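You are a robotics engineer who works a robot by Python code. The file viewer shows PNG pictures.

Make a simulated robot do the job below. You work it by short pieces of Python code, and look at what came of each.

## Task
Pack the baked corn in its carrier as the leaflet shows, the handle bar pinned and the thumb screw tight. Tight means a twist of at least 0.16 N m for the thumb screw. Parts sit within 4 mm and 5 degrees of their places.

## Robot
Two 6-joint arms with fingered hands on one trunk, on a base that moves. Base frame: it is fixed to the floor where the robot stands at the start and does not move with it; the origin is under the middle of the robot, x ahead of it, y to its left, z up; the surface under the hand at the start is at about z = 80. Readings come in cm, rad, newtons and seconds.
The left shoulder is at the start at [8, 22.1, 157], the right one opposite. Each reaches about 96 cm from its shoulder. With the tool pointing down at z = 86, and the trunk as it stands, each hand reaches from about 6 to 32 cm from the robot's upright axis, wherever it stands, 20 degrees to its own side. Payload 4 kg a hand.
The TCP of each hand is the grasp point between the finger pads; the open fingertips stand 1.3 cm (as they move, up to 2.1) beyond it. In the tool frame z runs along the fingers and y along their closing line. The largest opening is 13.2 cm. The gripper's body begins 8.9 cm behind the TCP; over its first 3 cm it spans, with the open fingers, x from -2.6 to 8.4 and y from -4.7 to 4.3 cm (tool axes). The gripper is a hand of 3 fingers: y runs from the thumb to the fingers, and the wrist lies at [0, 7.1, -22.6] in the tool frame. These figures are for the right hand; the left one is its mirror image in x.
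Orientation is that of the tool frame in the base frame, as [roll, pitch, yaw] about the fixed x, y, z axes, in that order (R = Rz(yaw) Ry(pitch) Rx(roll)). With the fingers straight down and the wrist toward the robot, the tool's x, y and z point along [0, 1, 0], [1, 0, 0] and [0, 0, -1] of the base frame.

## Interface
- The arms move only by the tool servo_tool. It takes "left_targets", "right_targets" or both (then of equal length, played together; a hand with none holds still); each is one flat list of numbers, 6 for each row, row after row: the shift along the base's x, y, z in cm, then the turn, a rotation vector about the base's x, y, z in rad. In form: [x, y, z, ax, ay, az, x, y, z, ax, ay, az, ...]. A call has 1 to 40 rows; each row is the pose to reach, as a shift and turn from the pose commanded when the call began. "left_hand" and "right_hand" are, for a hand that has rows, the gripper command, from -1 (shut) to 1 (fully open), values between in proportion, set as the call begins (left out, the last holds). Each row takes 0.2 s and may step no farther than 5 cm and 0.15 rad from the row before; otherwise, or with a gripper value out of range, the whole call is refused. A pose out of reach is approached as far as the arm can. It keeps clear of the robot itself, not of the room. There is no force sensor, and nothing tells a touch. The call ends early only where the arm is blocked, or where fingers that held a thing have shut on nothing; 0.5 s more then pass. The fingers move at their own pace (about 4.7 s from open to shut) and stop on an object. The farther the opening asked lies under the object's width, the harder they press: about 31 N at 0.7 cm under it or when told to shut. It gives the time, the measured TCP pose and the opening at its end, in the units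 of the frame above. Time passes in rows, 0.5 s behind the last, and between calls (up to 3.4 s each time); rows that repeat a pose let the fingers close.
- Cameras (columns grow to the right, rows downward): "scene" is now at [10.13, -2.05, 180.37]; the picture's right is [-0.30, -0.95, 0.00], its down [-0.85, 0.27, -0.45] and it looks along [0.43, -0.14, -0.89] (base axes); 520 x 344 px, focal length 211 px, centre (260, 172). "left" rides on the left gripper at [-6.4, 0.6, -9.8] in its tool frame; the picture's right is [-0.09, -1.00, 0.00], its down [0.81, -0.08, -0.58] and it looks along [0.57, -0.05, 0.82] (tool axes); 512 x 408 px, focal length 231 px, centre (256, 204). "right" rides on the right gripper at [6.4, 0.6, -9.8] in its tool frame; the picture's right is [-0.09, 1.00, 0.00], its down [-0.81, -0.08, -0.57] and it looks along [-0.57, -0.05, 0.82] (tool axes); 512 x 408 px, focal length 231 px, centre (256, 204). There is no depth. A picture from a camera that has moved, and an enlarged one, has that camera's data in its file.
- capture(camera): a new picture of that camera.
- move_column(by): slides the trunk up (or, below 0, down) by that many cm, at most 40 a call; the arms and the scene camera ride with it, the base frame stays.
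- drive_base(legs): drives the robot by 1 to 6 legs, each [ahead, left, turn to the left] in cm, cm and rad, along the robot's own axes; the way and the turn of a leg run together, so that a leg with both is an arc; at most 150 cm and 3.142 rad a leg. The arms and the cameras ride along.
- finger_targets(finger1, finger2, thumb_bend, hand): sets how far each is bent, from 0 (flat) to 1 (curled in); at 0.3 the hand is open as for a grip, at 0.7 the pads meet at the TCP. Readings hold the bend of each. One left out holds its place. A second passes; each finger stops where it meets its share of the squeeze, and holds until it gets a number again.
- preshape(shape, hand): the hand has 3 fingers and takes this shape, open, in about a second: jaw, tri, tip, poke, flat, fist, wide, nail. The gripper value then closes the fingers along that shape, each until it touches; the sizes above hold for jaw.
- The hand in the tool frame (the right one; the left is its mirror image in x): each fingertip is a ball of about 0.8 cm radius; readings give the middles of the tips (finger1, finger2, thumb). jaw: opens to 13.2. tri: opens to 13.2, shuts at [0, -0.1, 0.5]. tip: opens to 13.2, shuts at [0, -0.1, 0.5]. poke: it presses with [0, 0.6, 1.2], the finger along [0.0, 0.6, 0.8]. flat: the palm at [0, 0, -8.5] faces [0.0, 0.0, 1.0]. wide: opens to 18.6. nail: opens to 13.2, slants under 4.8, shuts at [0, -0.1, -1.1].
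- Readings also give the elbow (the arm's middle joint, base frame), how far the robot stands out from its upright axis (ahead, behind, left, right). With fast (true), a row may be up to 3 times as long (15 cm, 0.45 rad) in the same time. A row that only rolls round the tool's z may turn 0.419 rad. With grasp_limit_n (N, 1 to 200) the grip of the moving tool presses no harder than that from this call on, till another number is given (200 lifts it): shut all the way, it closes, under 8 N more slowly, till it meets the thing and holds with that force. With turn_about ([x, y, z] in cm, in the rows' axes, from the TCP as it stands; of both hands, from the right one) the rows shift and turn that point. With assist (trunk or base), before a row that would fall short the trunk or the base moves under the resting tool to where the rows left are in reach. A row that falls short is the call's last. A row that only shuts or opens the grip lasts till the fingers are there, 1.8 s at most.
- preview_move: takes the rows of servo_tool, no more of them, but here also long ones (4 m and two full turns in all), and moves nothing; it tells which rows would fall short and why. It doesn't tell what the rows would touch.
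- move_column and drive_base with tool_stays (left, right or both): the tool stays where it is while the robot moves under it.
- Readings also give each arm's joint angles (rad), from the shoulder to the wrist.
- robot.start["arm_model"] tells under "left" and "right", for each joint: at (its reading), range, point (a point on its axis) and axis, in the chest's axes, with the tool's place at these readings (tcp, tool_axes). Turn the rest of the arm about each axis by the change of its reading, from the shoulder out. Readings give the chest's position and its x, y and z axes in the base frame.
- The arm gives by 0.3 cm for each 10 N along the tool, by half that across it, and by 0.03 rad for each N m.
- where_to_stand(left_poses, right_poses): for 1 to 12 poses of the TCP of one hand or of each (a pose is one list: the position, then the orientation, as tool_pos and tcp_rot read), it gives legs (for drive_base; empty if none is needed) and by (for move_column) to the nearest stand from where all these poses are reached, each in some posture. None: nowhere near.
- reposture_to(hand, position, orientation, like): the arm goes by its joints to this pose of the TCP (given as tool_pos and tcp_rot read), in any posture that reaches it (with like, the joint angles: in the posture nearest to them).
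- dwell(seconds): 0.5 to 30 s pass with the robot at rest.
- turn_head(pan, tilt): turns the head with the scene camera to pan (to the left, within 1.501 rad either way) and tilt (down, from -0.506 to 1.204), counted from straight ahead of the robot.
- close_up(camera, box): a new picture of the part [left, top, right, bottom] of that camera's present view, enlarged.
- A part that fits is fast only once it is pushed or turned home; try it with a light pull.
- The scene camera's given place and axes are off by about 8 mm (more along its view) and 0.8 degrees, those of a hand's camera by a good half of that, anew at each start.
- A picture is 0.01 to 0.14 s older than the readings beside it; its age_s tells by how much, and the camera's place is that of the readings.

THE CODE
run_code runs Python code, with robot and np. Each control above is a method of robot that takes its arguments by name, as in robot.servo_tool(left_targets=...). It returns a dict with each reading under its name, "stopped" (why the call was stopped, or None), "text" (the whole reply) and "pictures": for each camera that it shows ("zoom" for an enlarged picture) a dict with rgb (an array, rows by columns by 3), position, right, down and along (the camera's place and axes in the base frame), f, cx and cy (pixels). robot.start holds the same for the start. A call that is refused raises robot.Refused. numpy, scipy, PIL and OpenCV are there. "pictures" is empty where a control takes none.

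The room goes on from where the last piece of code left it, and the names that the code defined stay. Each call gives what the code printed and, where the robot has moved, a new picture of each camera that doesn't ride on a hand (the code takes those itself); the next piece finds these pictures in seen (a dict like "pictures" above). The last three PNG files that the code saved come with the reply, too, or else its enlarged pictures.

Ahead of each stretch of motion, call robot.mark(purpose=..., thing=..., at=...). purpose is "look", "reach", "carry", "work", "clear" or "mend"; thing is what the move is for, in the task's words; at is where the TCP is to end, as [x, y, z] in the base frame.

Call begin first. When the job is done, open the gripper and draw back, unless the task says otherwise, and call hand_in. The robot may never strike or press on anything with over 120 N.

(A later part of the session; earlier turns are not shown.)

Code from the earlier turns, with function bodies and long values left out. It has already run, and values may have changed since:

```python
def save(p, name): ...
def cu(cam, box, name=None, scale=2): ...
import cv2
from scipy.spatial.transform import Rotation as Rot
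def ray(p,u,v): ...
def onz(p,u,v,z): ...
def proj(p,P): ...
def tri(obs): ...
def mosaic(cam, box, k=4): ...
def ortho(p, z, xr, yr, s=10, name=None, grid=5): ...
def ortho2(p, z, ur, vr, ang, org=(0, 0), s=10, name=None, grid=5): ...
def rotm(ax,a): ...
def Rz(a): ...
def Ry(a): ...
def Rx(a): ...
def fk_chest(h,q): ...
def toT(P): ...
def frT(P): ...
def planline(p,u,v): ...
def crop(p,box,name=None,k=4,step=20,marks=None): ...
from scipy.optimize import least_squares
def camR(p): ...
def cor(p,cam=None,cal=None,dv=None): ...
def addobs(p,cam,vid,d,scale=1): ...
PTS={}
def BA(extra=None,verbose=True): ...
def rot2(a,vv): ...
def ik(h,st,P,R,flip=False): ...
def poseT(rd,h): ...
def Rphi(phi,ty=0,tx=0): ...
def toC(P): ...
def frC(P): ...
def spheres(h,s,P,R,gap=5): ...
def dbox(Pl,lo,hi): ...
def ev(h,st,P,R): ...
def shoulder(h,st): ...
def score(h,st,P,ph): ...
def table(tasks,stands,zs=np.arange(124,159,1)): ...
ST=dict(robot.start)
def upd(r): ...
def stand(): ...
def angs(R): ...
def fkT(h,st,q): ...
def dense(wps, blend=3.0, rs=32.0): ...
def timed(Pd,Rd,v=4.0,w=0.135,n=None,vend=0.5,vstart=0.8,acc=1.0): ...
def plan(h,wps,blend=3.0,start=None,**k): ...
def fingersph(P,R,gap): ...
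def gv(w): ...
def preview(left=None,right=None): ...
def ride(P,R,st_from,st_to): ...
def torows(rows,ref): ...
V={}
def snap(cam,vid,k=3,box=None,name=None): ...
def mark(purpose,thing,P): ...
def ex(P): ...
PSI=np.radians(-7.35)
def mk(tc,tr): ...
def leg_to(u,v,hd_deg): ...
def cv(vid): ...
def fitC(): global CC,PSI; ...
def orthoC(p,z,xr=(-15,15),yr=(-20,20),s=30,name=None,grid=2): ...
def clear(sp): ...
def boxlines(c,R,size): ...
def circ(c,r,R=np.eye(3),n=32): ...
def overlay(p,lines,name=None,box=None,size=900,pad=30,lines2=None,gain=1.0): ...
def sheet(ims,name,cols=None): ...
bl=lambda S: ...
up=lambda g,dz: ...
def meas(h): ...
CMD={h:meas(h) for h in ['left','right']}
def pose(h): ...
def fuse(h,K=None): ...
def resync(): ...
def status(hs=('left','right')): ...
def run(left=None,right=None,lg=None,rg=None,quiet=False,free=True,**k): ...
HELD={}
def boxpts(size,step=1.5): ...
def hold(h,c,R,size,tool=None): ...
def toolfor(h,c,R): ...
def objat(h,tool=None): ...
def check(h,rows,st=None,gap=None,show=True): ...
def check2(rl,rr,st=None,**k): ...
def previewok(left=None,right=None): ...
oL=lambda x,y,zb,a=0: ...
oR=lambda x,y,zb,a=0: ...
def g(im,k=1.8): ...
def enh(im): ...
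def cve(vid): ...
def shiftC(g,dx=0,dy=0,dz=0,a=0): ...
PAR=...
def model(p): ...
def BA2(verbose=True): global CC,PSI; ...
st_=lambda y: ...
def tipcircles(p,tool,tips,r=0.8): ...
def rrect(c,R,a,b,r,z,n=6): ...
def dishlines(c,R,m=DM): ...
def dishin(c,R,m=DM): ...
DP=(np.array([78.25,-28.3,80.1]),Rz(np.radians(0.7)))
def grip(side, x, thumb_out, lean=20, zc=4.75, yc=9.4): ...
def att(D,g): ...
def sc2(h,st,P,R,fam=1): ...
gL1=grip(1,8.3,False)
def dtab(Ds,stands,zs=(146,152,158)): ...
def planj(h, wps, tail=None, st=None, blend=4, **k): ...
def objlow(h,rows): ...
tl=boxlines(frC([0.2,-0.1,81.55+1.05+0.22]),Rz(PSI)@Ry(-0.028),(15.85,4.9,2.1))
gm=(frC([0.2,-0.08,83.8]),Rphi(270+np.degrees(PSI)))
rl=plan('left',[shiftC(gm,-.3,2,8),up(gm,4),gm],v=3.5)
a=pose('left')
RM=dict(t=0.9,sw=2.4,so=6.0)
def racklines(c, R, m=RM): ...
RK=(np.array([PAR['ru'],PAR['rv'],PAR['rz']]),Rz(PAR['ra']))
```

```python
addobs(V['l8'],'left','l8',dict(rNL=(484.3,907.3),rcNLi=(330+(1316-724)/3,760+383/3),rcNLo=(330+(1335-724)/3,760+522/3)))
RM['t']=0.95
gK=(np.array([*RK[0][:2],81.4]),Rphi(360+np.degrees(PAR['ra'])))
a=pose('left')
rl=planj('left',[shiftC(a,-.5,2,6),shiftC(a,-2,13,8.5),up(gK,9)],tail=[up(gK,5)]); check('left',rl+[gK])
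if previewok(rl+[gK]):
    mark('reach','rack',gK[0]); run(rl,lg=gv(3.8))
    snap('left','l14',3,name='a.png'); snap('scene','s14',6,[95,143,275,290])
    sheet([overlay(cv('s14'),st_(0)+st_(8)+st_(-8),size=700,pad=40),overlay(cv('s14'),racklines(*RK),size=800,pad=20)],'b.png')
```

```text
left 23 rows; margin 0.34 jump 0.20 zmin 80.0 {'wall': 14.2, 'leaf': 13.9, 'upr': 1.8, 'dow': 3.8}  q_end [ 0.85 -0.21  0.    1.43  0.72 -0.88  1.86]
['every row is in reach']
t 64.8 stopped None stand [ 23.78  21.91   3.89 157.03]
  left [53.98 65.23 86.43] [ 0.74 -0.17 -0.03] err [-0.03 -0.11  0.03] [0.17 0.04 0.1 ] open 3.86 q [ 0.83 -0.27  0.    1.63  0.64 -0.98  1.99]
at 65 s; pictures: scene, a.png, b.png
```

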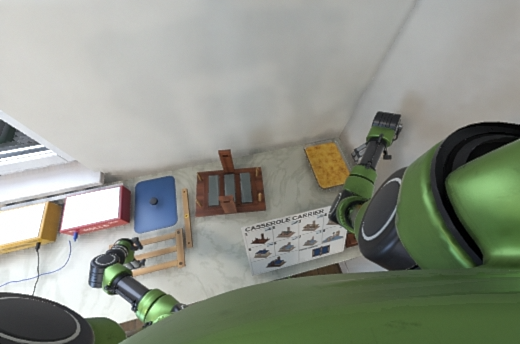

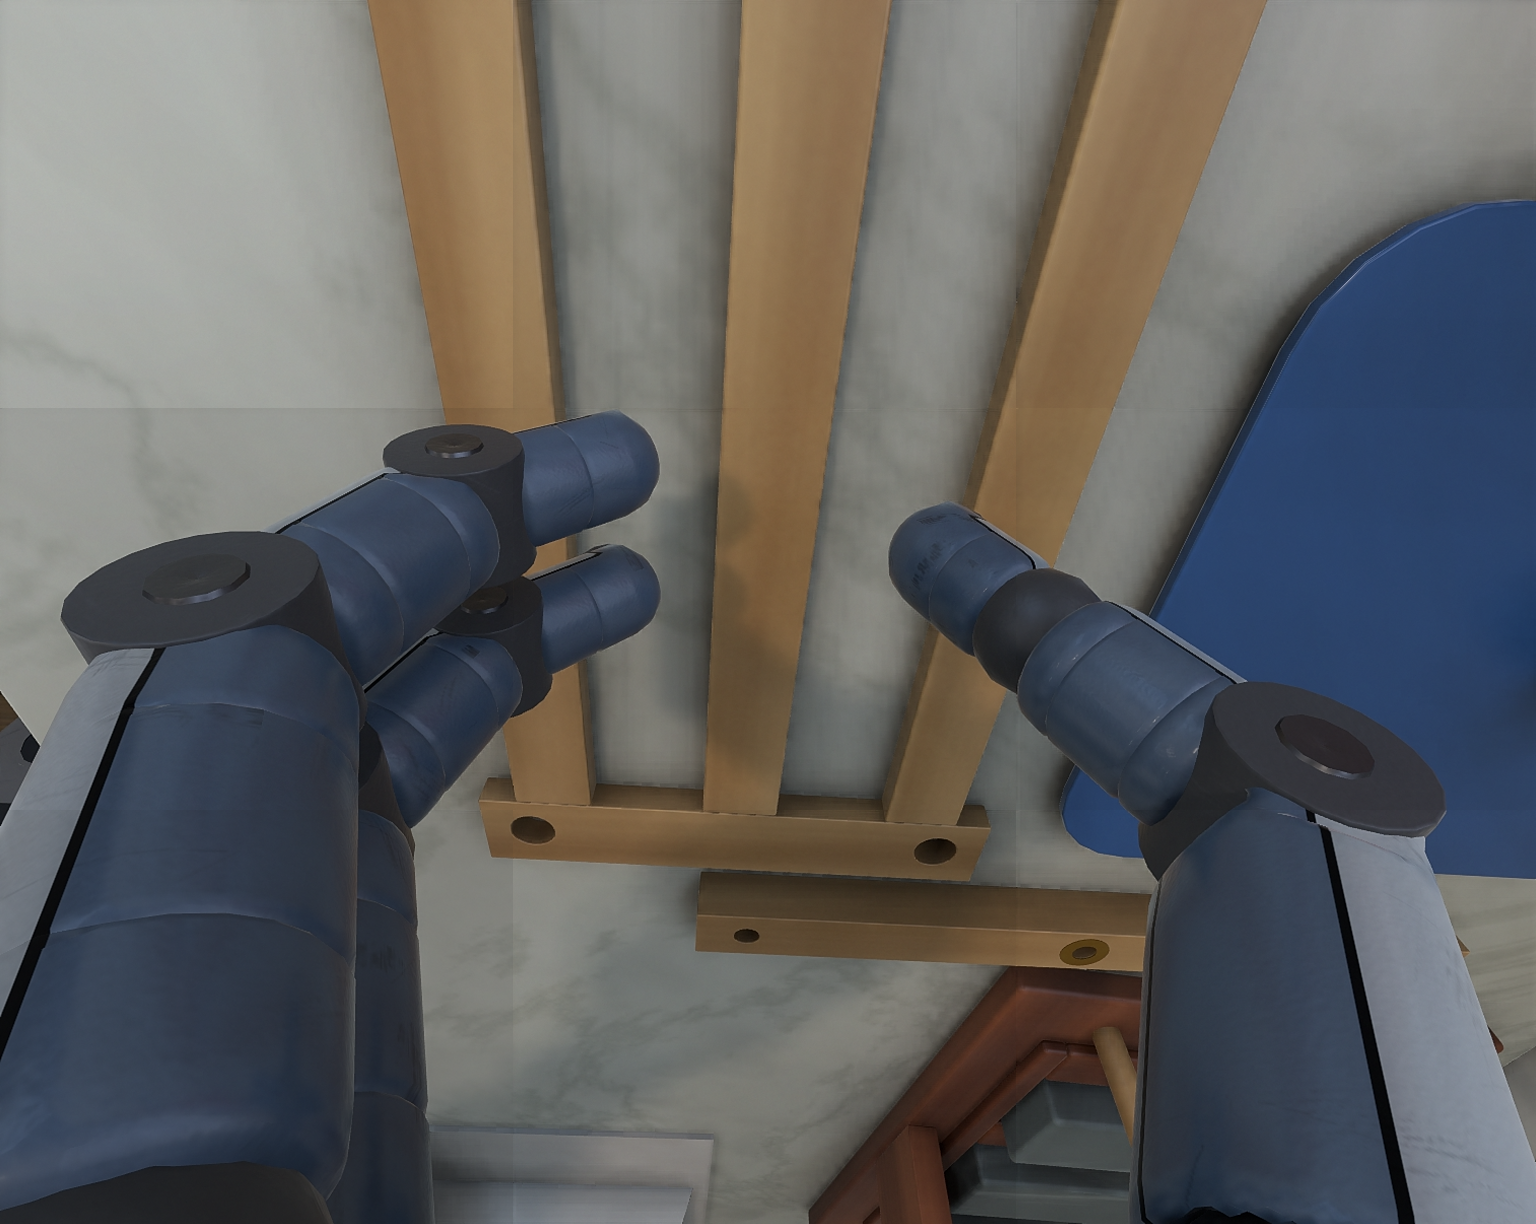

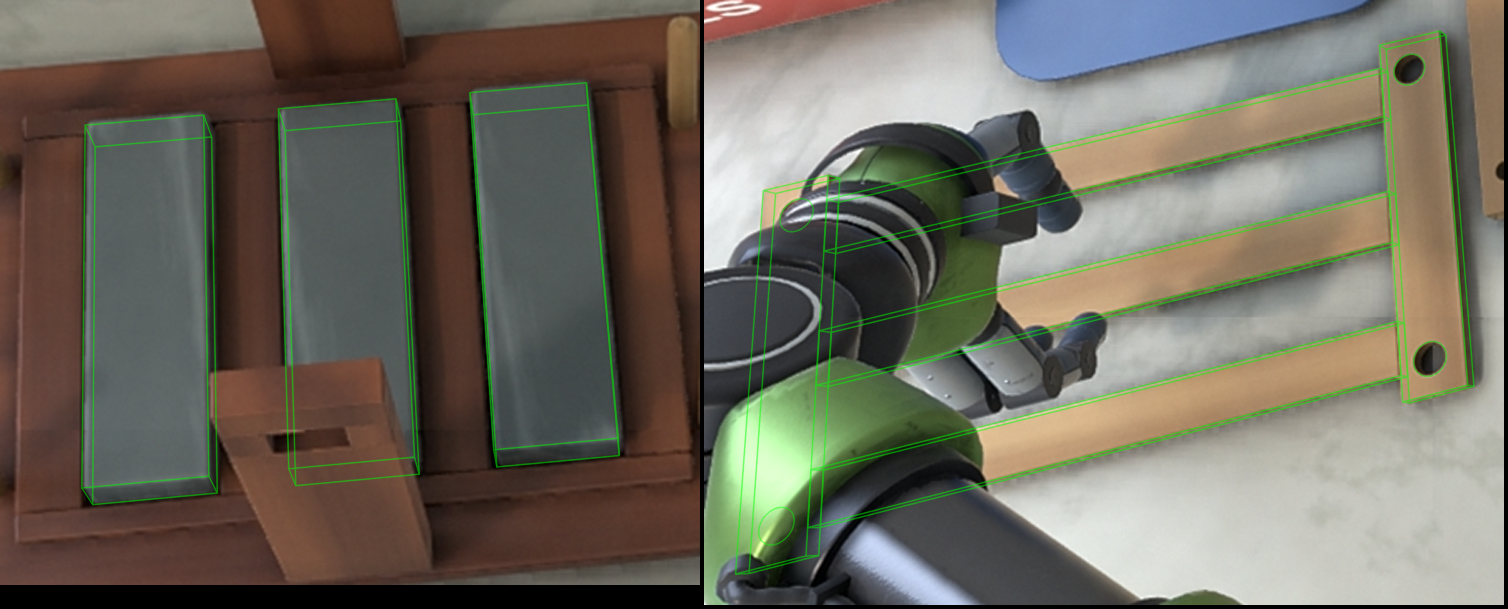

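```python
addobs(V['l14'],'left','l14',dict(rNR=(533,829.5),rFR=(935,850.5),bN=(746,935),bC=(1084,952),rcNRi=(480,800),rcNRo=(492,856),rcFRi=(990,827),rcFRo=(971,880),bcNL=(698,914),bcNR=(696,949)))
BA2(False)
def zon(p,u,v,XY):
    o,d=ray(p,u,v); o=toT(o); d=toT(d); t=((np.array(XY[:2])-o[:2])@d[:2])/(d[:2]@d[:2]); return o[2]+t*d[2]
print('table z',zon(cv('l14'),487,779,toT(PTS['rcNRi'])),zon(cv('l14'),702,872,toT(PTS['bcNL'])),zon(cv('l7'),314,172,toT(PTS['bcFR'])))
RK=(np.array([PAR['ru'],PAR['rv'],PAR['rz']]),Rz(PAR['ra']))
```

```text
scene [ 0.081 -0.111 -0.453] [ 0.378  0.648 -0.688] +- [0.165 0.193 0.207] [0.097 0.093 0.07 ]
left [-0.115  0.582  0.732] [-0.085 -0.138  0.429] +- [0.057 0.114 0.136] [0.082 0.093 0.076]
right [0.28  0.25  0.154] [ 0.051 -0.21   0.318] +- [0.057 0.118 0.145] [0.07  0.077 0.082]
cu=76.128(0.04) cv=24.388(0.04) psi=-0.129(0.00) dx=6.792(0.01) dy=14.385(0.02) dz=90.231(0.18) ui=10.304(0.04) uo=11.807(0.04) uw=2.812(0.02) uz=100.756(0.17) sw=1.295(0.01) sb=96.748(0.17) st=98.693(0.17) px=8.120(0.03) py=2.632(0.02) pz=82.096(0.19) ru=53.989(0.05) rv=65.243(0.06) ra=0.012(0.00) rz=81.165(0.18) rx=8.356(0.02) ro=15.964(0.03) ri=13.022(0.03) bu=67.507(0.04) bv=46.614(0.04) ba=0.011(0.00) bz=81.974(0.18) bh=12.658(0.02) bl=14.479(0.02) bw=1.152(0.01)
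rms 1.0098362076900718 [('s1', 'lfTL', np.float64(4.2)), ('l7', 'sNiBR', np.float64(2.4)), ('l7', 'p2FL', np.float64(3.0)), ('l7', 'bcFR', np.float64(2.4)), ('r7', 'p2NR', np.float64(2.4))]
{'p3FR': [82.6, 12.74, 82.33], 'lugFR': [94.18, -33.65, 84.79], 'lfBL': [54.84, 22.04, 80.44], 'lfBR': [55.46, -19.67, 80.69], 'baseNR': [62.21, 9.23, 81.61], 'lfTL': [50.97, 21.92, 106.34]}
table z 80.33756239796813 80.25404187958188 80.25731940371966
at 65 s; pictures: none, as the robot has not moved
```

```python
RM['t']=0.9; ZT=80.27
gK=(np.array([*RK[0][:2],81.3]),Rphi(360+np.degrees(PAR['ra'])))
run(plan('left',[gK],v=2,vend=0.15,acc=0.5),lg=gv(3.2),free=False); print(ST['left_fingertips'])
snap('left','l15',4,[128,60,384,300]); im1=overlay(cv('l15'),racklines(*RK),box=[0,0,1024,960],size=780,gain=1.3)
run([gK]*2,lg=gv(1.4),free=False,grasp_limit_n=15); print(ST['left_fingertips'])
snap('left','l16',4,[128,60,384,300]); sheet([im1,overlay(cv('l16'),racklines(*RK),box=[0,0,1024,960],size=780,gain=1.3)],'a.png')
```

```text
t 66.4 stopped None stand [ 23.76  21.84   3.89 157.03]
  left [54.05 65.29 81.34] [ 0.74 -0.17 -0.03] err [0.06 0.05 0.04] [0.17 0.04 0.04] open 3.25 q [ 0.83 -0.22  0.    1.43  0.71 -0.86  1.87]
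[[-1.2, 2.24, 0.47], [1.2, 2.36, 0.59], [0.05, -2.52, 0.38]]
t 67.8 stopped None stand [ 23.75  21.89   3.89 157.02]
  left [54.03 65.29 81.3 ] [ 0.74 -0.17 -0.15] err [0.04 0.05 0.  ] [0.17 0.15 0.04] open 2.2 q [ 0.83 -0.22  0.    1.43  0.71 -0.86  1.88]
[[-1.17, 1.76, 0.51], [1.15, 1.78, 0.54], [-0.02, -1.77, 0.31]]
at 68 s; pictures: scene, a.png
```

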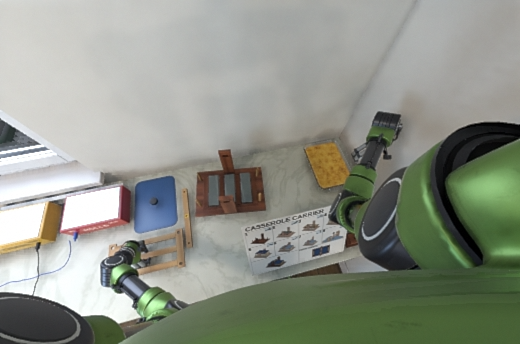

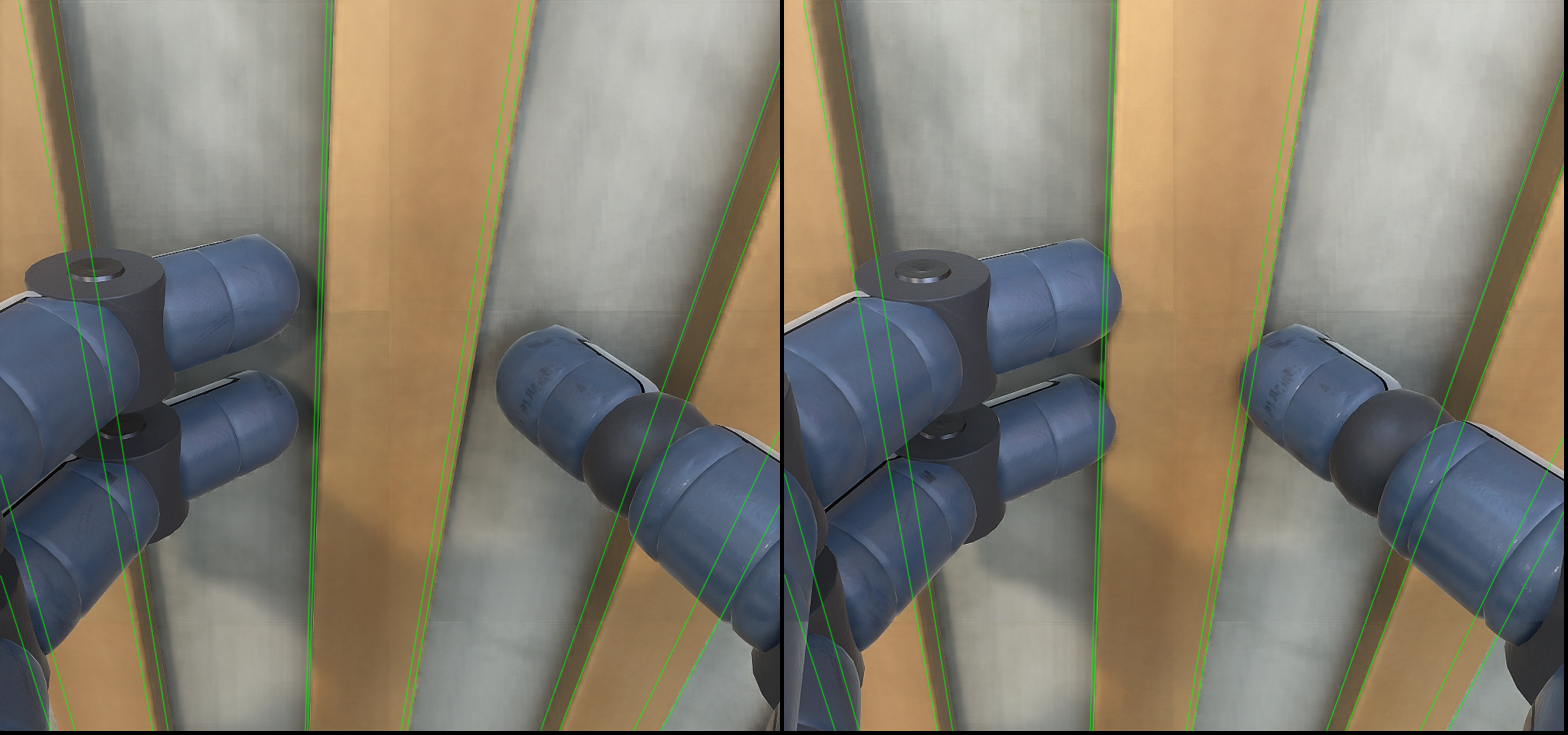

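```python
gK2=up(gK,-0.42)
mark('mend','rack',gK2[0])
run([gK,up(gK,-.2),gK2],lg=gv(2.9),free=False); print(ST['left_fingertips'])
run([gK2]*2,lg=gv(1.4),free=False,grasp_limit_n=15); print(ST['left_fingertips'])
snap('left','l16',4,[128,60,384,330]); overlay(cv('l16'),racklines(*RK),'a.png',box=[0,0,1024,1080],size=1000,gain=1.3);
```

```text
t 69.7 stopped None stand [ 23.51  21.68   3.88 157.08]
  left [54.16 65.24 81.29] [ 0.74 -0.17  0.03] err [ 0.17 -0.    0.41] [ 0.17 -0.03  0.04] open 2.93 q [ 0.83 -0.21  0.    1.42  0.72 -0.86  1.87]
[[-1.2, 1.93, 0.43], [1.2, 1.93, 0.38], [0.06, -1.99, 0.15]]
t 70.4 stopped None stand [ 23.54  21.7    3.89 157.08]
  left [54.14 65.26 81.29] [ 0.74 -0.17  0.03] err [0.15 0.01 0.41] [ 0.17 -0.03  0.04] open 2.66 q [ 0.83 -0.21  0.    1.42  0.72 -0.86  1.87]
[[-1.15, 1.71, 0.37], [1.19, 1.73, 0.45], [0.0, -1.93, 0.13]]
at 70 s; pictures: scene, a.png
```

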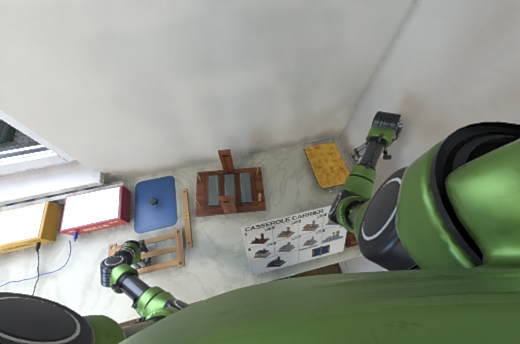

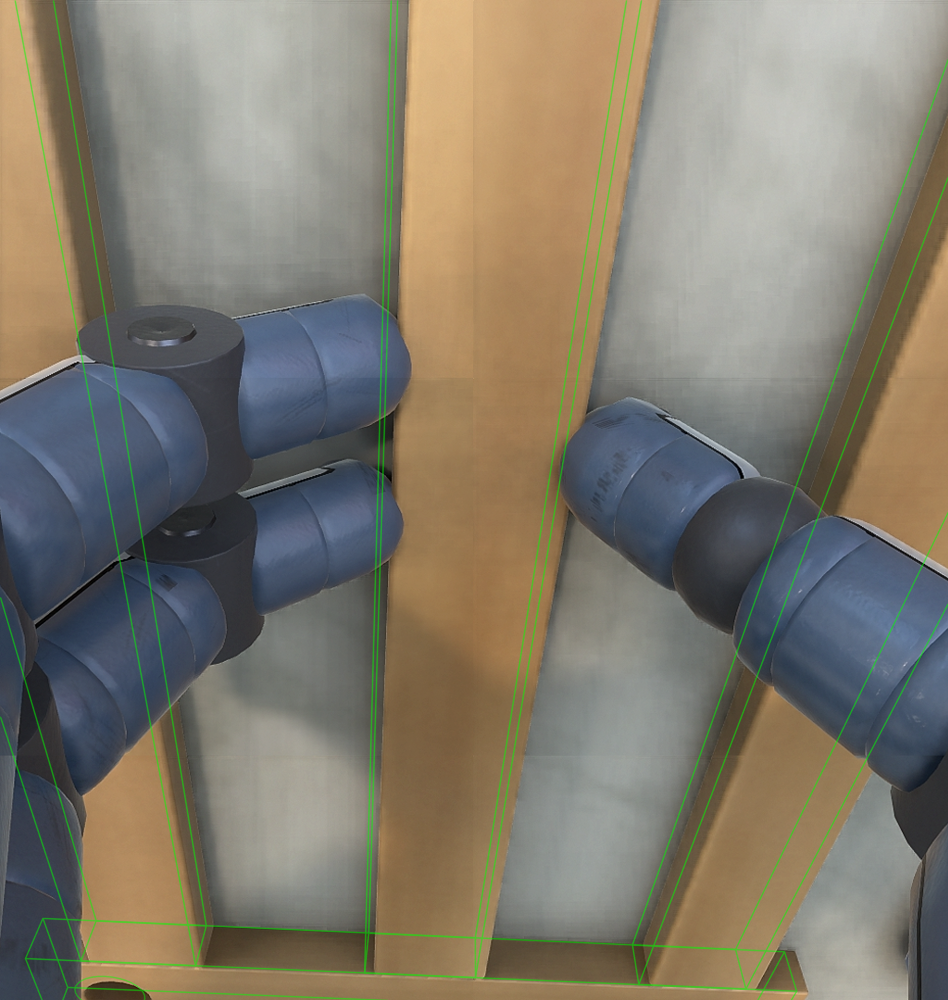

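```python
g3=up(gK,-0.1)
mark('carry','rack',up(gK,1.5)[0])
run([up(gK,-.25),g3,g3,g3],free=False); print(ST['left_fingertips'])
snap('left','l17',3)
hold('left',RK[0],RK[1],(16.7,32,0.01),tool=meas('left')); HELD['left']=(HELD['left'][0],HELD['left'][1],boxpts((16.7,32,0.9))-[0,0,.45])
run([up(gK,.2),up(gK,.6),up(gK,1.1),up(gK,1.5)]); print(ST['left_fingertips'])
snap('left','l18',3)
sheet([overlay(cv('l17'),racklines(*RK),box=[300,0,1250,1100],size=900,gain=1.3),overlay(cv('l18'),racklines(*objat('left')),box=[300,0,1250,1100],size=900,gain=1.3)],'a.png')
```

```text
t 71.3 stopped None stand [ 23.64  21.77   3.89 157.05]
  left [54.09 65.3  81.32] [ 0.74 -0.17 -0.03] err [0.1  0.05 0.12] [0.17 0.04 0.04] open 2.56 q [ 0.83 -0.21  0.    1.42  0.72 -0.86  1.87]
[[-1.15, 1.71, 0.37], [1.19, 1.73, 0.45], [0.0, -1.93, 0.13]]
t 72.6 stopped None stand [ 23.74  21.85   3.89 156.81]
  left [53.87 65.2  82.76] [ 0.74 -0.23 -0.15] err [-0.12 -0.04 -0.04] [0.23 0.15 0.04] open 2.33 q [ 0.83 -0.24  0.    1.49  0.69 -0.89  1.91]
[[-1.16, 1.82, 0.55], [1.23, 1.73, 0.47], [0.0, -1.8, 0.31]]
at 73 s; pictures: scene, a.png
```

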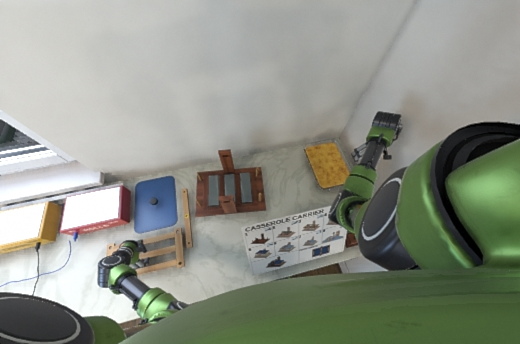

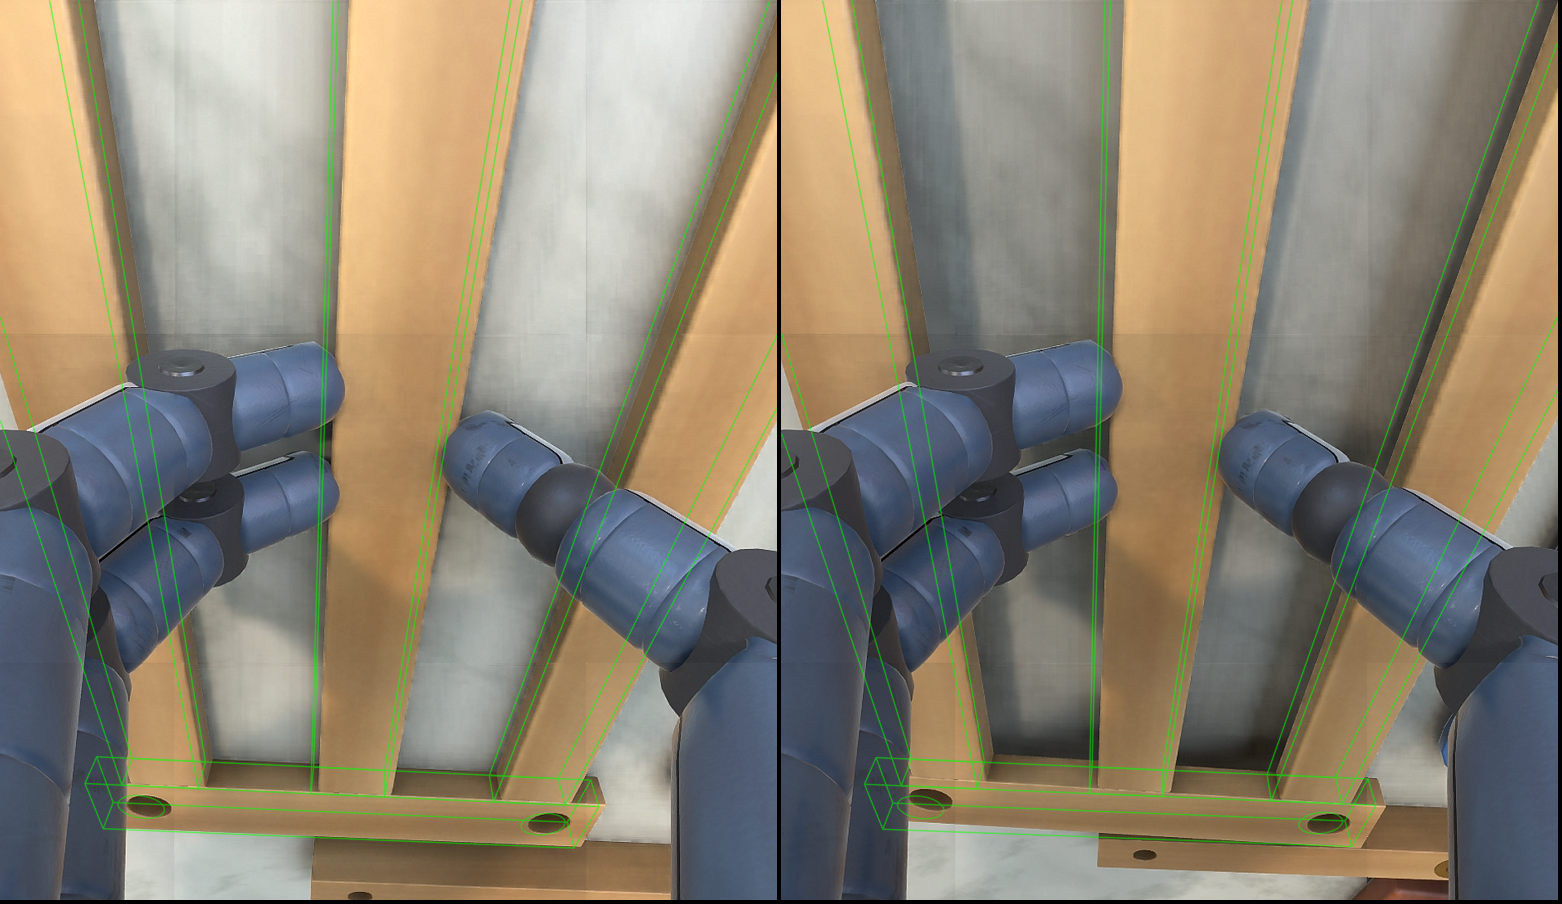

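```python
sc0=cor(robot.start['pictures']['scene'],'scene'); c=cv('l1')
for z in [18,22,26]: print(z,[onz(sc0,u,v,z)[:2].round(1) for u,v in [(216.9,290),(291.2,283.3),(231.9,267.9),(264.6,256.3)]],onz(c,793,625,z)[:2].round(1),onz(c,865,729,z)[:2].round(1))
# column's front-left edge in the robot's frame, from two views
def inrobot(p,u,v,st):
    o,d=planline(p,u,v); R2=Rz(-st[2])[:2,:2]; return R2@(o-st[:2]),R2@d
stA=np.array([0,0,np.radians(25.5)]); stB=np.array([23.8,21.9,np.radians(3.89)])
for nm,a,b in [('left edge',(V['l1'],940,930),(V['l7'],779,1050)),('black strip left',(V['l1'],1000,900),(V['l7'],850,1050))]:
    o1,d1=inrobot(cor(a[0]),a[1],a[2],stA); o2,d2=inrobot(cor(b[0]),b[1],b[2],stB); s=np.linalg.solve(np.c_[d1,-d2],o2-o1); print(nm,o1+s[0]*d1)
print('leg',[toT(onz(sc0,180+u/5.2,215+v/5.2,0))[:2].round(1) for u,v in [(670,182),(670,215),(700,220)]])
def rtab(stands,zs=(157,158.6)):
    for b in stands:
        line='%-14s'%str(b)
        for z in zs:
            st=(b[0],b[1],np.radians(b[2]),z)
            e=[ev('left',st,frC([0,0,zz]),Rphi(352.6)) for zz in (84.8,93)]
            line+=' |z%d now %.1f'%(z,sc2('left',st,*up(pose('left'),2)))+' rp m%.2f leaf %.1f'%(min(x['margin']*np.sign(x['q'][6]) for x in e),min(x['cl']['leaf'] for x in e))+' dishL %.1f'%sc2('left',st,*att(DP,gL1))
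        print(line)
rtab([(u,v,hd) for u in (24,28,31) for v in (0,-4,-7) for hd in (-22,-12,0)])
```

```text
18 [array([11.7, 24.9]), array([  0.7, -24.4]), array([22. , 12.1]), array([ 22.5, -12.2])] [-2.9 24.8] [-29.9  18.4]
22 [array([11.7, 24.2]), array([  1. , -23.8]), array([21.7, 11.7]), array([ 22.2, -12. ])] [-0.1 24.1] [-25.9  18. ]
26 [array([11.7, 23.5]), array([  1.2, -23.3]), array([21.4, 11.4]), array([ 21.9, -11.7])] [ 2.8 23.5] [-21.8  17.6]
left edge [ 3.836 11.496]
black strip left [11.559  6.281]
leg [array([ 37.3, -36.7]), array([ 32.5, -36.9]), array([ 32.4, -41.5])]
(24, 0, -22)   |z157 now 1.7 rp m0.36 leaf 1.4 dishL -9.0 |z158 now 1.7 rp m0.38 leaf 2.2 dishL -9.0
(24, 0, -12)   |z157 now 8.0 rp m0.24 leaf 1.3 dishL -9.0 |z158 now 8.0 rp m0.25 leaf 2.1 dishL -9.0
(24, 0, 0)     |z157 now 8.0 rp m0.14 leaf 1.7 dishL -9.0 |z158 now 8.0 rp m0.15 leaf 2.5 dishL -9.0
(24, -4, -22)  |z157 now -1.7 rp m0.50 leaf 1.4 dishL -9.0 |z158 now -9.0 rp m0.52 leaf 2.3 dishL -9.0
(24, -4, -12)  |z157 now 6.6 rp m0.38 leaf 1.4 dishL -9.0 |z158 now 0.6 rp m0.40 leaf 2.2 dishL -9.0
(24, -4, 0)    |z157 now 8.0 rp m0.27 leaf 1.5 dishL -9.0 |z158 now 4.8 rp m0.29 leaf 2.4 dishL -9.0
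(24, -7, -22)  |z157 now -9.0 rp m0.59 leaf 1.2 dishL 0.4 |z158 now -9.0 rp m0.61 leaf 2.2 dishL -9.0
(24, -7, -12)  |z157 now -9.0 rp m0.47 leaf 1.4 dishL -9.0 |z158 now -9.0 rp m0.49 leaf 2.4 dishL -9.0
(24, -7, 0)    |z157 now -1.0 rp m0.36 leaf 1.6 dishL -9.0 |z158 now -9.0 rp m0.38 leaf 2.5 dishL -9.0
(28, 0, -22)   |z157 now -0.8 rp m0.41 leaf 1.6 dishL 4.6 |z158 now -0.8 rp m0.43 leaf 2.4 dishL -9.0
(28, 0, -12)   |z157 now 6.7 rp m0.27 leaf 1.3 dishL -9.0 |z158 now 6.7 rp m0.28 leaf 2.2 dishL -9.0
(28, 0, 0)     |z157 now 8.0 rp m0.15 leaf 1.5 dishL -9.0 |z158 now 8.0 rp m0.16 leaf 2.3 dishL -9.0
(28, -4, -22)  |z157 now -0.9 rp m0.56 leaf 1.4 dishL 7.8 |z158 now -9.0 rp m0.59 leaf 2.4 dishL 4.1
(28, -4, -12)  |z157 now 6.4 rp m0.42 leaf 1.5 dishL -9.0 |z158 now 3.5 rp m0.44 leaf 2.3 dishL -9.0
(28, -4, 0)    |z157 now 8.0 rp m0.30 leaf 1.3 dishL -9.0 |z158 now 7.7 rp m0.31 leaf 2.2 dishL -9.0
(28, -7, -22)  |z157 now -9.0 rp m0.66 leaf 1.3 dishL 7.8 |z158 now -9.0 rp m0.68 leaf 2.3 dishL 7.1
(28, -7, -12)  |z157 now -9.0 rp m0.52 leaf 1.3 dishL -0.3 |z158 now -9.0 rp m0.55 leaf 2.3 dishL -9.0
(28, -7, 0)    |z157 now 3.8 rp m0.40 leaf 1.4 dishL -9.0 |z158 now -9.0 rp m0.42 leaf 2.3 dishL -9.0
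(31, 0, -22)   |z157 now -2.7 rp m0.47 leaf 2.0 dishL 7.8 |z158 now -2.7 rp m0.49 leaf 2.7 dishL 6.8
(31, 0, -12)   |z157 now 4.7 rp m0.30 leaf 1.5 dishL -2.0 |z158 now 4.7 rp m0.32 leaf 2.3 dishL -9.0
(31, 0, 0)     |z157 now 8.0 rp m0.17 leaf 1.5 dishL -9.0 |z158 now 8.0 rp m0.18 leaf 2.3 dishL -9.0
(31, -4, -22)  |z157 now -2.7 rp m0.63 leaf 1.6 dishL 7.8 |z158 now -9.0 rp m0.65 leaf 2.6 dishL 7.8
(31, -4, -12)  |z157 now 4.6 rp m0.47 leaf 1.6 dishL 5.9 |z158 now 4.5 rp m0.49 leaf 2.5 dishL -1.6
(31, -4, 0)    |z157 now 8.0 rp m0.32 leaf 1.3 dishL -9.0 |z158 now 8.0 rp m0.34 leaf 2.2 dishL -9.0
(31, -7, -22)  |z157 now -9.0 rp m0.71 leaf 1.5 dishL 7.8 |z158 now -9.0 rp m0.75 leaf 2.5 dishL 7.8
(31, -7, -12)  |z157 now -3.0 rp m0.58 leaf 1.4 dishL 7.8 |z158 now -9.0 rp m0.60 leaf 2.3 dishL 3.9
(31, -7, 0)    |z157 now 5.6 rp m0.43 leaf 1.4 dishL -9.0 |z158 now -1.4 rp m0.45 leaf 2.3 dishL -9.0
at 73 s; pictures: none, as the robot has not moved
```

```python
P,R=V['r2']['tool']; s=ik('right',(23.72,21.87,np.radians(3.89),157.04),P,R)
az=np.arctan2(*(s['W']-s['S'])[[1,0]]); f=s['q'][1]+s['q'][3]; d=np.array([np.cos(az)*np.sin(f),np.sin(az)*np.sin(f),-np.cos(f)]); n=np.array([-np.sin(az),np.cos(az),0])
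L=[np.array([s['W']-l*d-4*n,s['W']-l*d+4*n]) for l in range(0,36,5)]+[np.array([s['W']+k*n,s['W']-35*d+k*n]) for k in(-4,0,4)]
overlay(cv('s2'),L,'a.png',size=1000,pad=50);
```

```text
at 73 s; pictures: a.png
```

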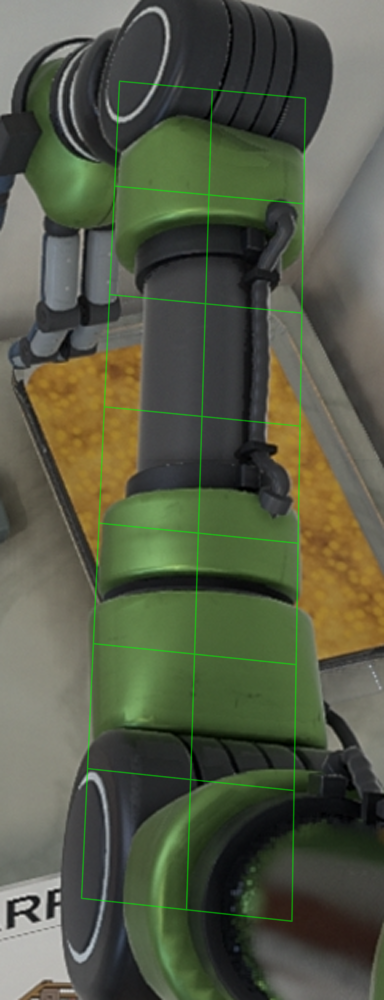

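```python
def spheres(h,s,P,R,gap=5):
    S,E,W=s['S'],s['E'],s['W']; out=[]
    for t in np.linspace(0.2,0.85,5): out.append((*(S+t*(E-S)),6))
    out.append((*E,7.5))
    az=np.arctan2(*(W-S)[[1,0]]); f=s['q'][1]+s['q'][3]
    d=np.array([np.cos(az)*np.sin(f),np.sin(az)*np.sin(f),-np.cos(f)])
    for l,r in [(5,4),(8,4),(11,3.6),(14,3.6),(17,3.8),(20,4.1),(23,4.3),(26,4.7),(30,4.8)]: out.append((*(W-l*d),r))
    out.append((*W,5.3))
    m=1 if h=='right' else -1
    for p,r in [((0,3.5,-18.3),3.5),((0,0,-13.5),3.8),((0,2.2,-9.5),2.8),((0,-2.2,-9.5),2.5),((m*6.6,0.6,-10),2.0)]:
        out.append((*(P+R@np.array(p)),r))
    return np.array(out)
st2=(31,-4.5,np.radians(-13.5),157)
tg=(pose('left')[0]+[1,-2,3],pose('left')[1])
rl=plan('left',[up(pose('left'),1.5),tg],v=1.2,blend=1)
for x in np.linspace(0,1,4):
    s=tuple(np.array(stand())*(1-x)+np.array(st2)*x); check2([tg],[pose('right')],s)
```

```text
left 1 rows; margin 0.86 jump 0.00 zmin 84.4 {'wall': 39.2, 'leaf': 26.2, 'upr': 32.1, 'dow': 25.1} ('obj', {'wall': 35.5, 'leaf': 25.9, 'upr': 18.6, 'dow': 10.4}) q_end [ 0.75 -0.29  0.    1.64  0.62 -0.93  2.06]
right 1 rows; margin 0.58 jump 0.00 zmin 99.3 {'wall': 5.4, 'leaf': 8.4, 'upr': 36.3, 'dow': 36.7}  q_end [ 0.8   0.31  0.    1.46 -0.35 -1.43 -2.33]
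arm-arm 33.2
left 1 rows; margin 0.69 jump 0.00 zmin 84.4 {'wall': 39.2, 'leaf': 16.6, 'upr': 27.6, 'dow': 25.1} ('obj', {'wall': 35.5, 'leaf': 25.9, 'upr': 18.6, 'dow': 10.4}) q_end [ 1.18 -0.15  0.    1.51  0.7  -1.14  1.78]
right 1 rows; margin 0.47 jump 0.00 zmin 99.3 {'wall': 5.4, 'leaf': 7.7, 'upr': 40.4, 'dow': 39.4}  q_end [ 0.54  0.14  0.    1.68 -0.4  -1.54 -2.2 ]
arm-arm 32.8
left 1 rows; margin 0.37 jump 0.00 zmin 84.4 {'wall': 39.2, 'leaf': 11.8, 'upr': 23.0, 'dow': 25.1} ('obj', {'wall': 35.5, 'leaf': 25.9, 'upr': 18.6, 'dow': 10.4}) q_end [ 1.49  0.07  0.    1.28  0.72 -1.26  1.59]
right 1 rows; margin 0.37 jump 0.00 zmin 99.3 {'wall': 5.4, 'leaf': 8.5, 'upr': 46.5, 'dow': 42.6}  q_end [ 0.23  0.03  0.    1.82 -0.45 -1.64 -2.03]
arm-arm 33.7
left 1 rows; margin 0.14 jump 0.00 zmin 84.4 {'wall': 39.2, 'leaf': 13.2, 'upr': 22.0, 'dow': 25.1} ('obj', {'wall': 35.5, 'leaf': 25.9, 'upr': 18.6, 'dow': 10.4}) q_end [ 1.73  0.37  0.    0.86  0.74 -1.26  1.41]
right 1 rows; margin 0.26 jump 0.00 zmin 99.3 {'wall': 5.4, 'leaf': 11.5, 'upr': 53.4, 'dow': 42.6}  q_end [-0.1  -0.04  0.    1.88 -0.49 -1.75 -1.83]
arm-arm 35.5
at 73 s; pictures: none, as the robot has not moved
```

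```python
mark('carry','rack',tg[0]); run(rl)
snap('left','l19',3)
r=upd(robot.drive_base(legs=[leg_to(31,-4.5,-13.5)],tool_stays='both')); status(); resync(); print(ST['left_fingertips'])
snap('left','l20',3)
sheet([overlay(cv('l19'),racklines(*objat('left',V['l19']['tool'])),box=[300,0,1250,1100],size=900,gain=1.3),overlay(cv('l20'),racklines(*objat('left')),box=[300,0,1250,1100],size=900,gain=1.3)],'a.png')
```

```text
t 73.9 stopped None stand [ 23.74  21.83   3.89 156.81]
  left [55.05 63.3  85.79] [ 0.74 -0.23 -0.09] err [0.09 0.06 0.  ] [0.17 0.06 0.03] open 2.33 q [ 0.75 -0.29  0.    1.62  0.62 -0.91  2.05]
t 80.2 stopped None stand [ 30.89  -3.88 -13.94 156.97]
  left [55.54 63.25 85.58] [ 0.39  0.06 -0.26] err [ 0.56  0.   -0.21] [-0.16  0.21 -0.32] open 2.3 q [ 1.73  0.37  0.    0.86  0.74 -1.25  1.41]
  right [ 69.57 -34.81 101.48] [270.31  -0.17 -11.61] err [-0.44  0.09  0.17] [-0.44 -0.15 -0.38] open 3.93 q [-0.1  -0.04  0.    1.88 -0.49 -1.74 -1.83]
[[-1.18, 1.66, 0.55], [1.27, 1.7, 0.42], [-0.04, -1.91, 0.31]]
at 80 s; pictures: scene, a.png
```

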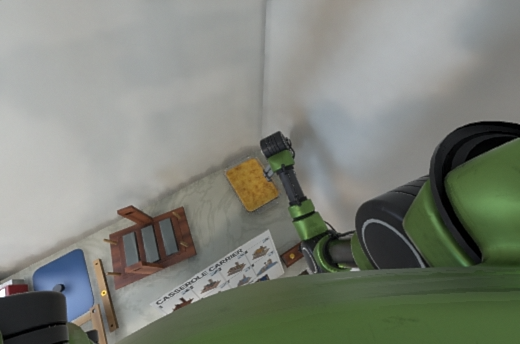

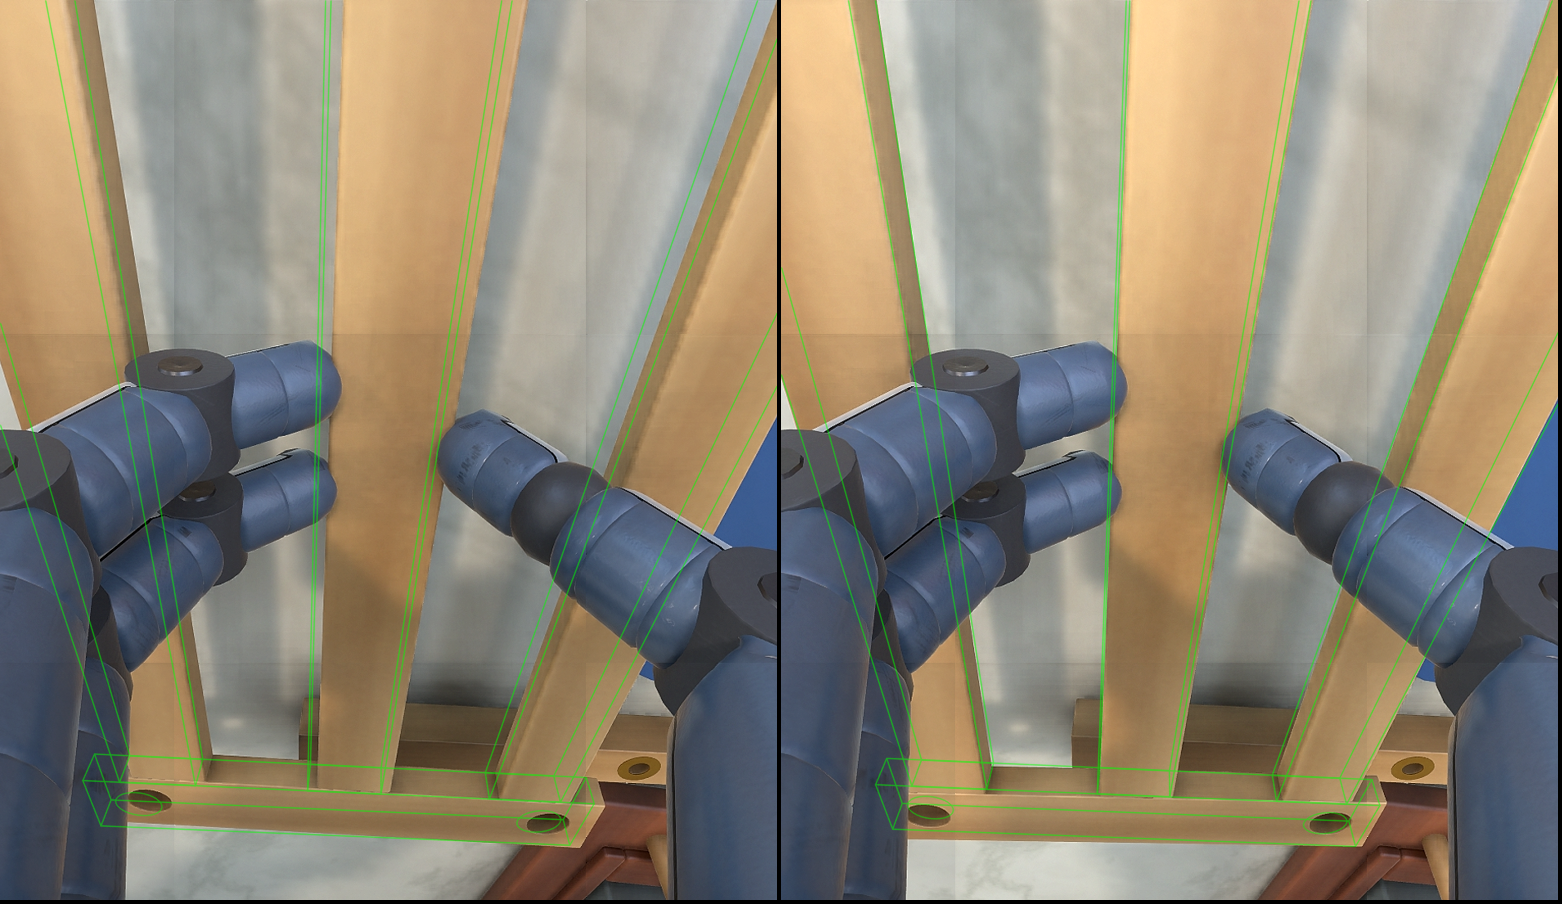

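```python
from scipy.ndimage import map_coordinates, gaussian_filter
def edgefit(views,segs,c,R,iters=(14,8,4),prior=(0.5,0.08),pts=None,chan=None,mask=None,verbose=True):
    # segs: per view, list of polylines in the object's frame; pts: (view index, object point, u, v)
    c=np.array(c,float); c0,R0_=c.copy(),R.copy(); x=np.zeros(6)
    G=[gaussian_filter((chan or (lambda a:a))(np.asarray(p['rgb']).astype(float)),(1,1,0)) for p in views]
    cur=lambda x:(c0+x[:3],Rot.from_rotvec(x[3:]).as_matrix()@R0_)
    for rad in iters:
        c,R=cur(x); Ms=[]
        for k,p in enumerate(views):
            X=[];T=[]
            for L in segs[k]:
                for a,b in zip(L[:-1],L[1:]):
                    n=max(1,int(np.linalg.norm(b-a)/0.4))
                    for t in (np.arange(n)+.5)/n: X.append(a+t*(b-a));T.append((b-a)/np.linalg.norm(b-a))
            if not X: continue
            X=np.array(X);T=np.array(T); W=frT(c+X@R.T)
            uv=proj(p,W); tt=proj(p,frT(c+(X+.01*T)@R.T))-uv; tt/=np.linalg.norm(tt,axis=1)[:,None]; nn=tt[:,::-1]*[1,-1]
            H,Wd=G[k].shape[:2]; ok=(uv[:,0]>rad+2)&(uv[:,0]<Wd-rad-2)&(uv[:,1]>rad+2)&(uv[:,1]<H-rad-2)&(((W-p['position'])@p['along'])>1)
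            X,uv,nn=X[ok],uv[ok],nn[ok]; s=np.arange(-rad,rad+.01,.5); Q=uv[:,None]+s[None,:,None]*nn[:,None]-.5
            prof=np.stack([map_coordinates(G[k][...,ch],[Q[...,1],Q[...,0]],order=1) for ch in range(G[k].shape[2])],-1)
            gr=np.linalg.norm(np.gradient(prof,axis=1),axis=2); j=(gr*np.exp(-.5*(s/(rad*1.2))**2)).argmax(1); ok=(gr[np.arange(len(j)),j]>1.2)&(j>0)&(j<len(s)-1)
            if mask is not None and mask[k] is not None: ok&=map_coordinates(mask[k].astype(float),[Q[...,1],Q[...,0]],order=0).max(1)<.5
            Ms.append((k,X[ok],(uv+s[j][:,None]*nn)[ok],nn[ok]))
        def res(x):
            c,R=cur(x); r=[((proj(views[k],frT(c+X@R.T))-m)*nn).sum(1) for k,X,m,nn in Ms]
            r+=[3*(proj(views[k],frT(c+R@np.array(X)))-[u,v]) for k,X,u,v in (pts or [])]
            return np.concatenate(r+[x[:3]/prior[0],x[3:]/prior[1]])
        so=least_squares(res,x,loss='cauchy',f_scale=max(1,rad/4)); x=so.x
    if verbose: print('edgefit n',[len(m[1]) for m in Ms],'median res %.2f'%np.median(abs(so.fun)),'d',x[:3].round(2),np.degrees(x[3:]).round(2))
    return cur(x)
def fingermask(p):
    a=np.asarray(p['rgb']).astype(float); m=((a[...,2]>a[...,0]*1.12)&(a[...,2]>a[...,1]*1.1))
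    m=cv2.morphologyEx(m.astype(np.uint8),cv2.MORPH_OPEN,np.ones((5,5))); return cv2.dilate(cv2.morphologyEx(m,cv2.MORPH_CLOSE,np.ones((25,25))),np.ones((7,7)))>0
A_=np.array
rseg=[A_([[x,-13,z],[x,10,z]]) for x,z in [(-1.2,0),(1.2,0),(-4.8,-.9),(4.8,-.9),(7.2,0),(-7.2,0)]]+[A_([[-8.3,-15.96,0],[8.35,-15.96,0],[8.35,-13.02,0]])]+[circ([q*6.8,-14.39,0],.75,n=24) for q in(1,-1)]+[A_([[-4.6,-13.02,-.9],[-1.4,-13.02,-.9]]),A_([[4.6,-13.02,-.9],[1.4,-13.02,-.9]])]
def eul(R): return np.degrees(Rot.from_matrix(R).as_euler('xyz')).round(2)
for v in ['l17','l18','l19','l20']:
    p=cv(v); c,R=edgefit([p],[rseg],*objat('left',V[v]['tool'] if v!='l17' else (gK[0]+[.1,.05,0],gK[1])),mask=[fingermask(p)]); print(v,c.round(2),eul(R), 'camera z',p['position'][2]-c[2])
overlay(p,racklines(c,R),'a.png',box=[300,0,1250,1100],size=900,gain=1.3);
```

```text
edgefit n [324] median res 0.48 d [ 0.21 -0.11 -0.07] [0.13 0.03 0.15]
l17 [54.2  65.13 81.07] [-0.04 -0.01  0.8 ] camera z 9.669797773483722
edgefit n [324] median res 0.37 d [ 0.15 -0.03 -0.14] [ 0.2  -1.11  0.08]
l18 [54.01 65.15 82.49] [ 0.07 -1.11  0.74] camera z 9.759568783956908
edgefit n [283] median res 0.38 d [ 0.24 -0.05 -0.02] [ 0.13 -0.95  0.23]
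l19 [55.13 63.15 85.61] [ 0.04 -0.94  0.9 ] camera z 9.721247726333615
edgefit n [295] median res 0.49 d [0.06 0.28 0.03] [-0.97  1.02  0.03]
l20 [55.5  63.48 85.45] [-1.2   1.26  0.37] camera z 9.741940548993512
at 80 s; pictures: a.png
```

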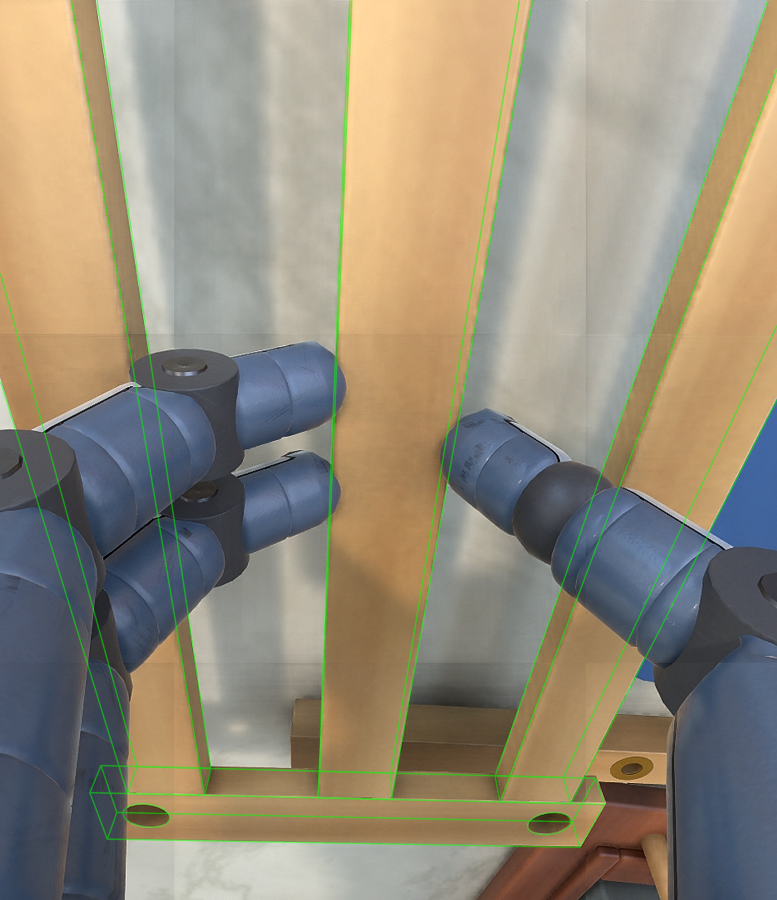

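```python
def sethold(h,c,R,tool):
    P,Rt=tool; HELD[h]=(Rt.T@(c-P),Rt.T@R,HELD[h][2])
sethold('left',c,R,V['l20']['tool'])
oK=lambda x,y,zt,a=0:toolfor('left',frC([x,y,zt]),Rz(PSI+np.radians(a)))
mark('carry','rack',oK(0,0,91.7)[0])
r=upd(robot.move_column(by=1.5))
for h in CMD: CMD[h]=up(CMD[h],1.5)
status()
for h in CMD: fuse(h)
rl=plan('left',[oK(-22,35,91,6),oK(0,27,92.8),oK(0,17,92.8),oK(0,0,92.6),oK(0,0,91.75)],blend=4,v=3,acc=0.5,vstart=0.4,vend=0.3); check('left',rl+[oK(0,0,84.6)])
if previewok(rl+[oK(0,0,84.6)]):
    run(rl); snap('left','l21',3); snap('scene','s21',6,[90,185,215,300])
    p=cv('l21'); c,R=edgefit([p],[rseg],*objat('left'),mask=[fingermask(p)]); print(toC(c),eul(Rz(-PSI)@R))
    dw=[circ(frC([a*6.79,b*14.385,z]),rr_) for a in(1,-1) for b in(1,-1) for z,rr_ in [(PAR['dz'],.3),(PAR['dz']-.7,.6)]]
    overlay(p,racklines(c,R),'a.png',box=[300,0,1250,1100],size=1100,gain=1.3,lines2=dw)
    overlay(cv('s21'),racklines(c,R),'b.png',size=1100,gain=1.3,lines2=dw)
```

```text
t 81.2 stopped None stand [ 30.78  -3.74 -13.94 158.57]
  left [55.55 63.39 87.18] [ 0.39 -0.06 -0.26] err [0.01 0.14 0.1 ] [0.11 0.   0.  ] open 2.3 q [ 1.73  0.37  0.    0.86  0.74 -1.25  1.41]
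  right [ 69.7  -34.98 102.83] [270.31  -0.17 -11.61] err [ 0.13 -0.17 -0.15] [0. 0. 0.] open 3.93 q [-0.1  -0.04  0.    1.88 -0.49 -1.74 -1.83]
left 26 rows; margin 0.15 jump 0.27 zmin 83.3 {'wall': 15.2, 'leaf': 2.5, 'upr': 1.9, 'dow': 4.1} ('obj', {'wall': 9.4, 'leaf': 19.3, 'upr': 1.9, 'dow': -0.5}) q_end [ 0.59 -0.24  0.    1.51  0.49 -0.66  2.36]
['every row is in reach']
t 87.7 stopped None stand [ 30.92  -4.03 -13.94 158.59]
  left [76.14 24.08 91.91] [352.89  -1.2    0.89] err [ 0.01 -0.08  0.04] [0.08 0.09 0.24] open 2.31 q [ 0.61 -0.31  0.    1.77  0.4  -0.85  2.48]
edgefit n [327] median res 0.48 d [ 0.06 -0.28 -0.11] [ 0.14 -0.15 -0.26]
[ 0.109 -0.351 91.68 ] [ 0.23 -0.03 -0.02]
at 88 s; pictures: scene, a.png, b.png
```

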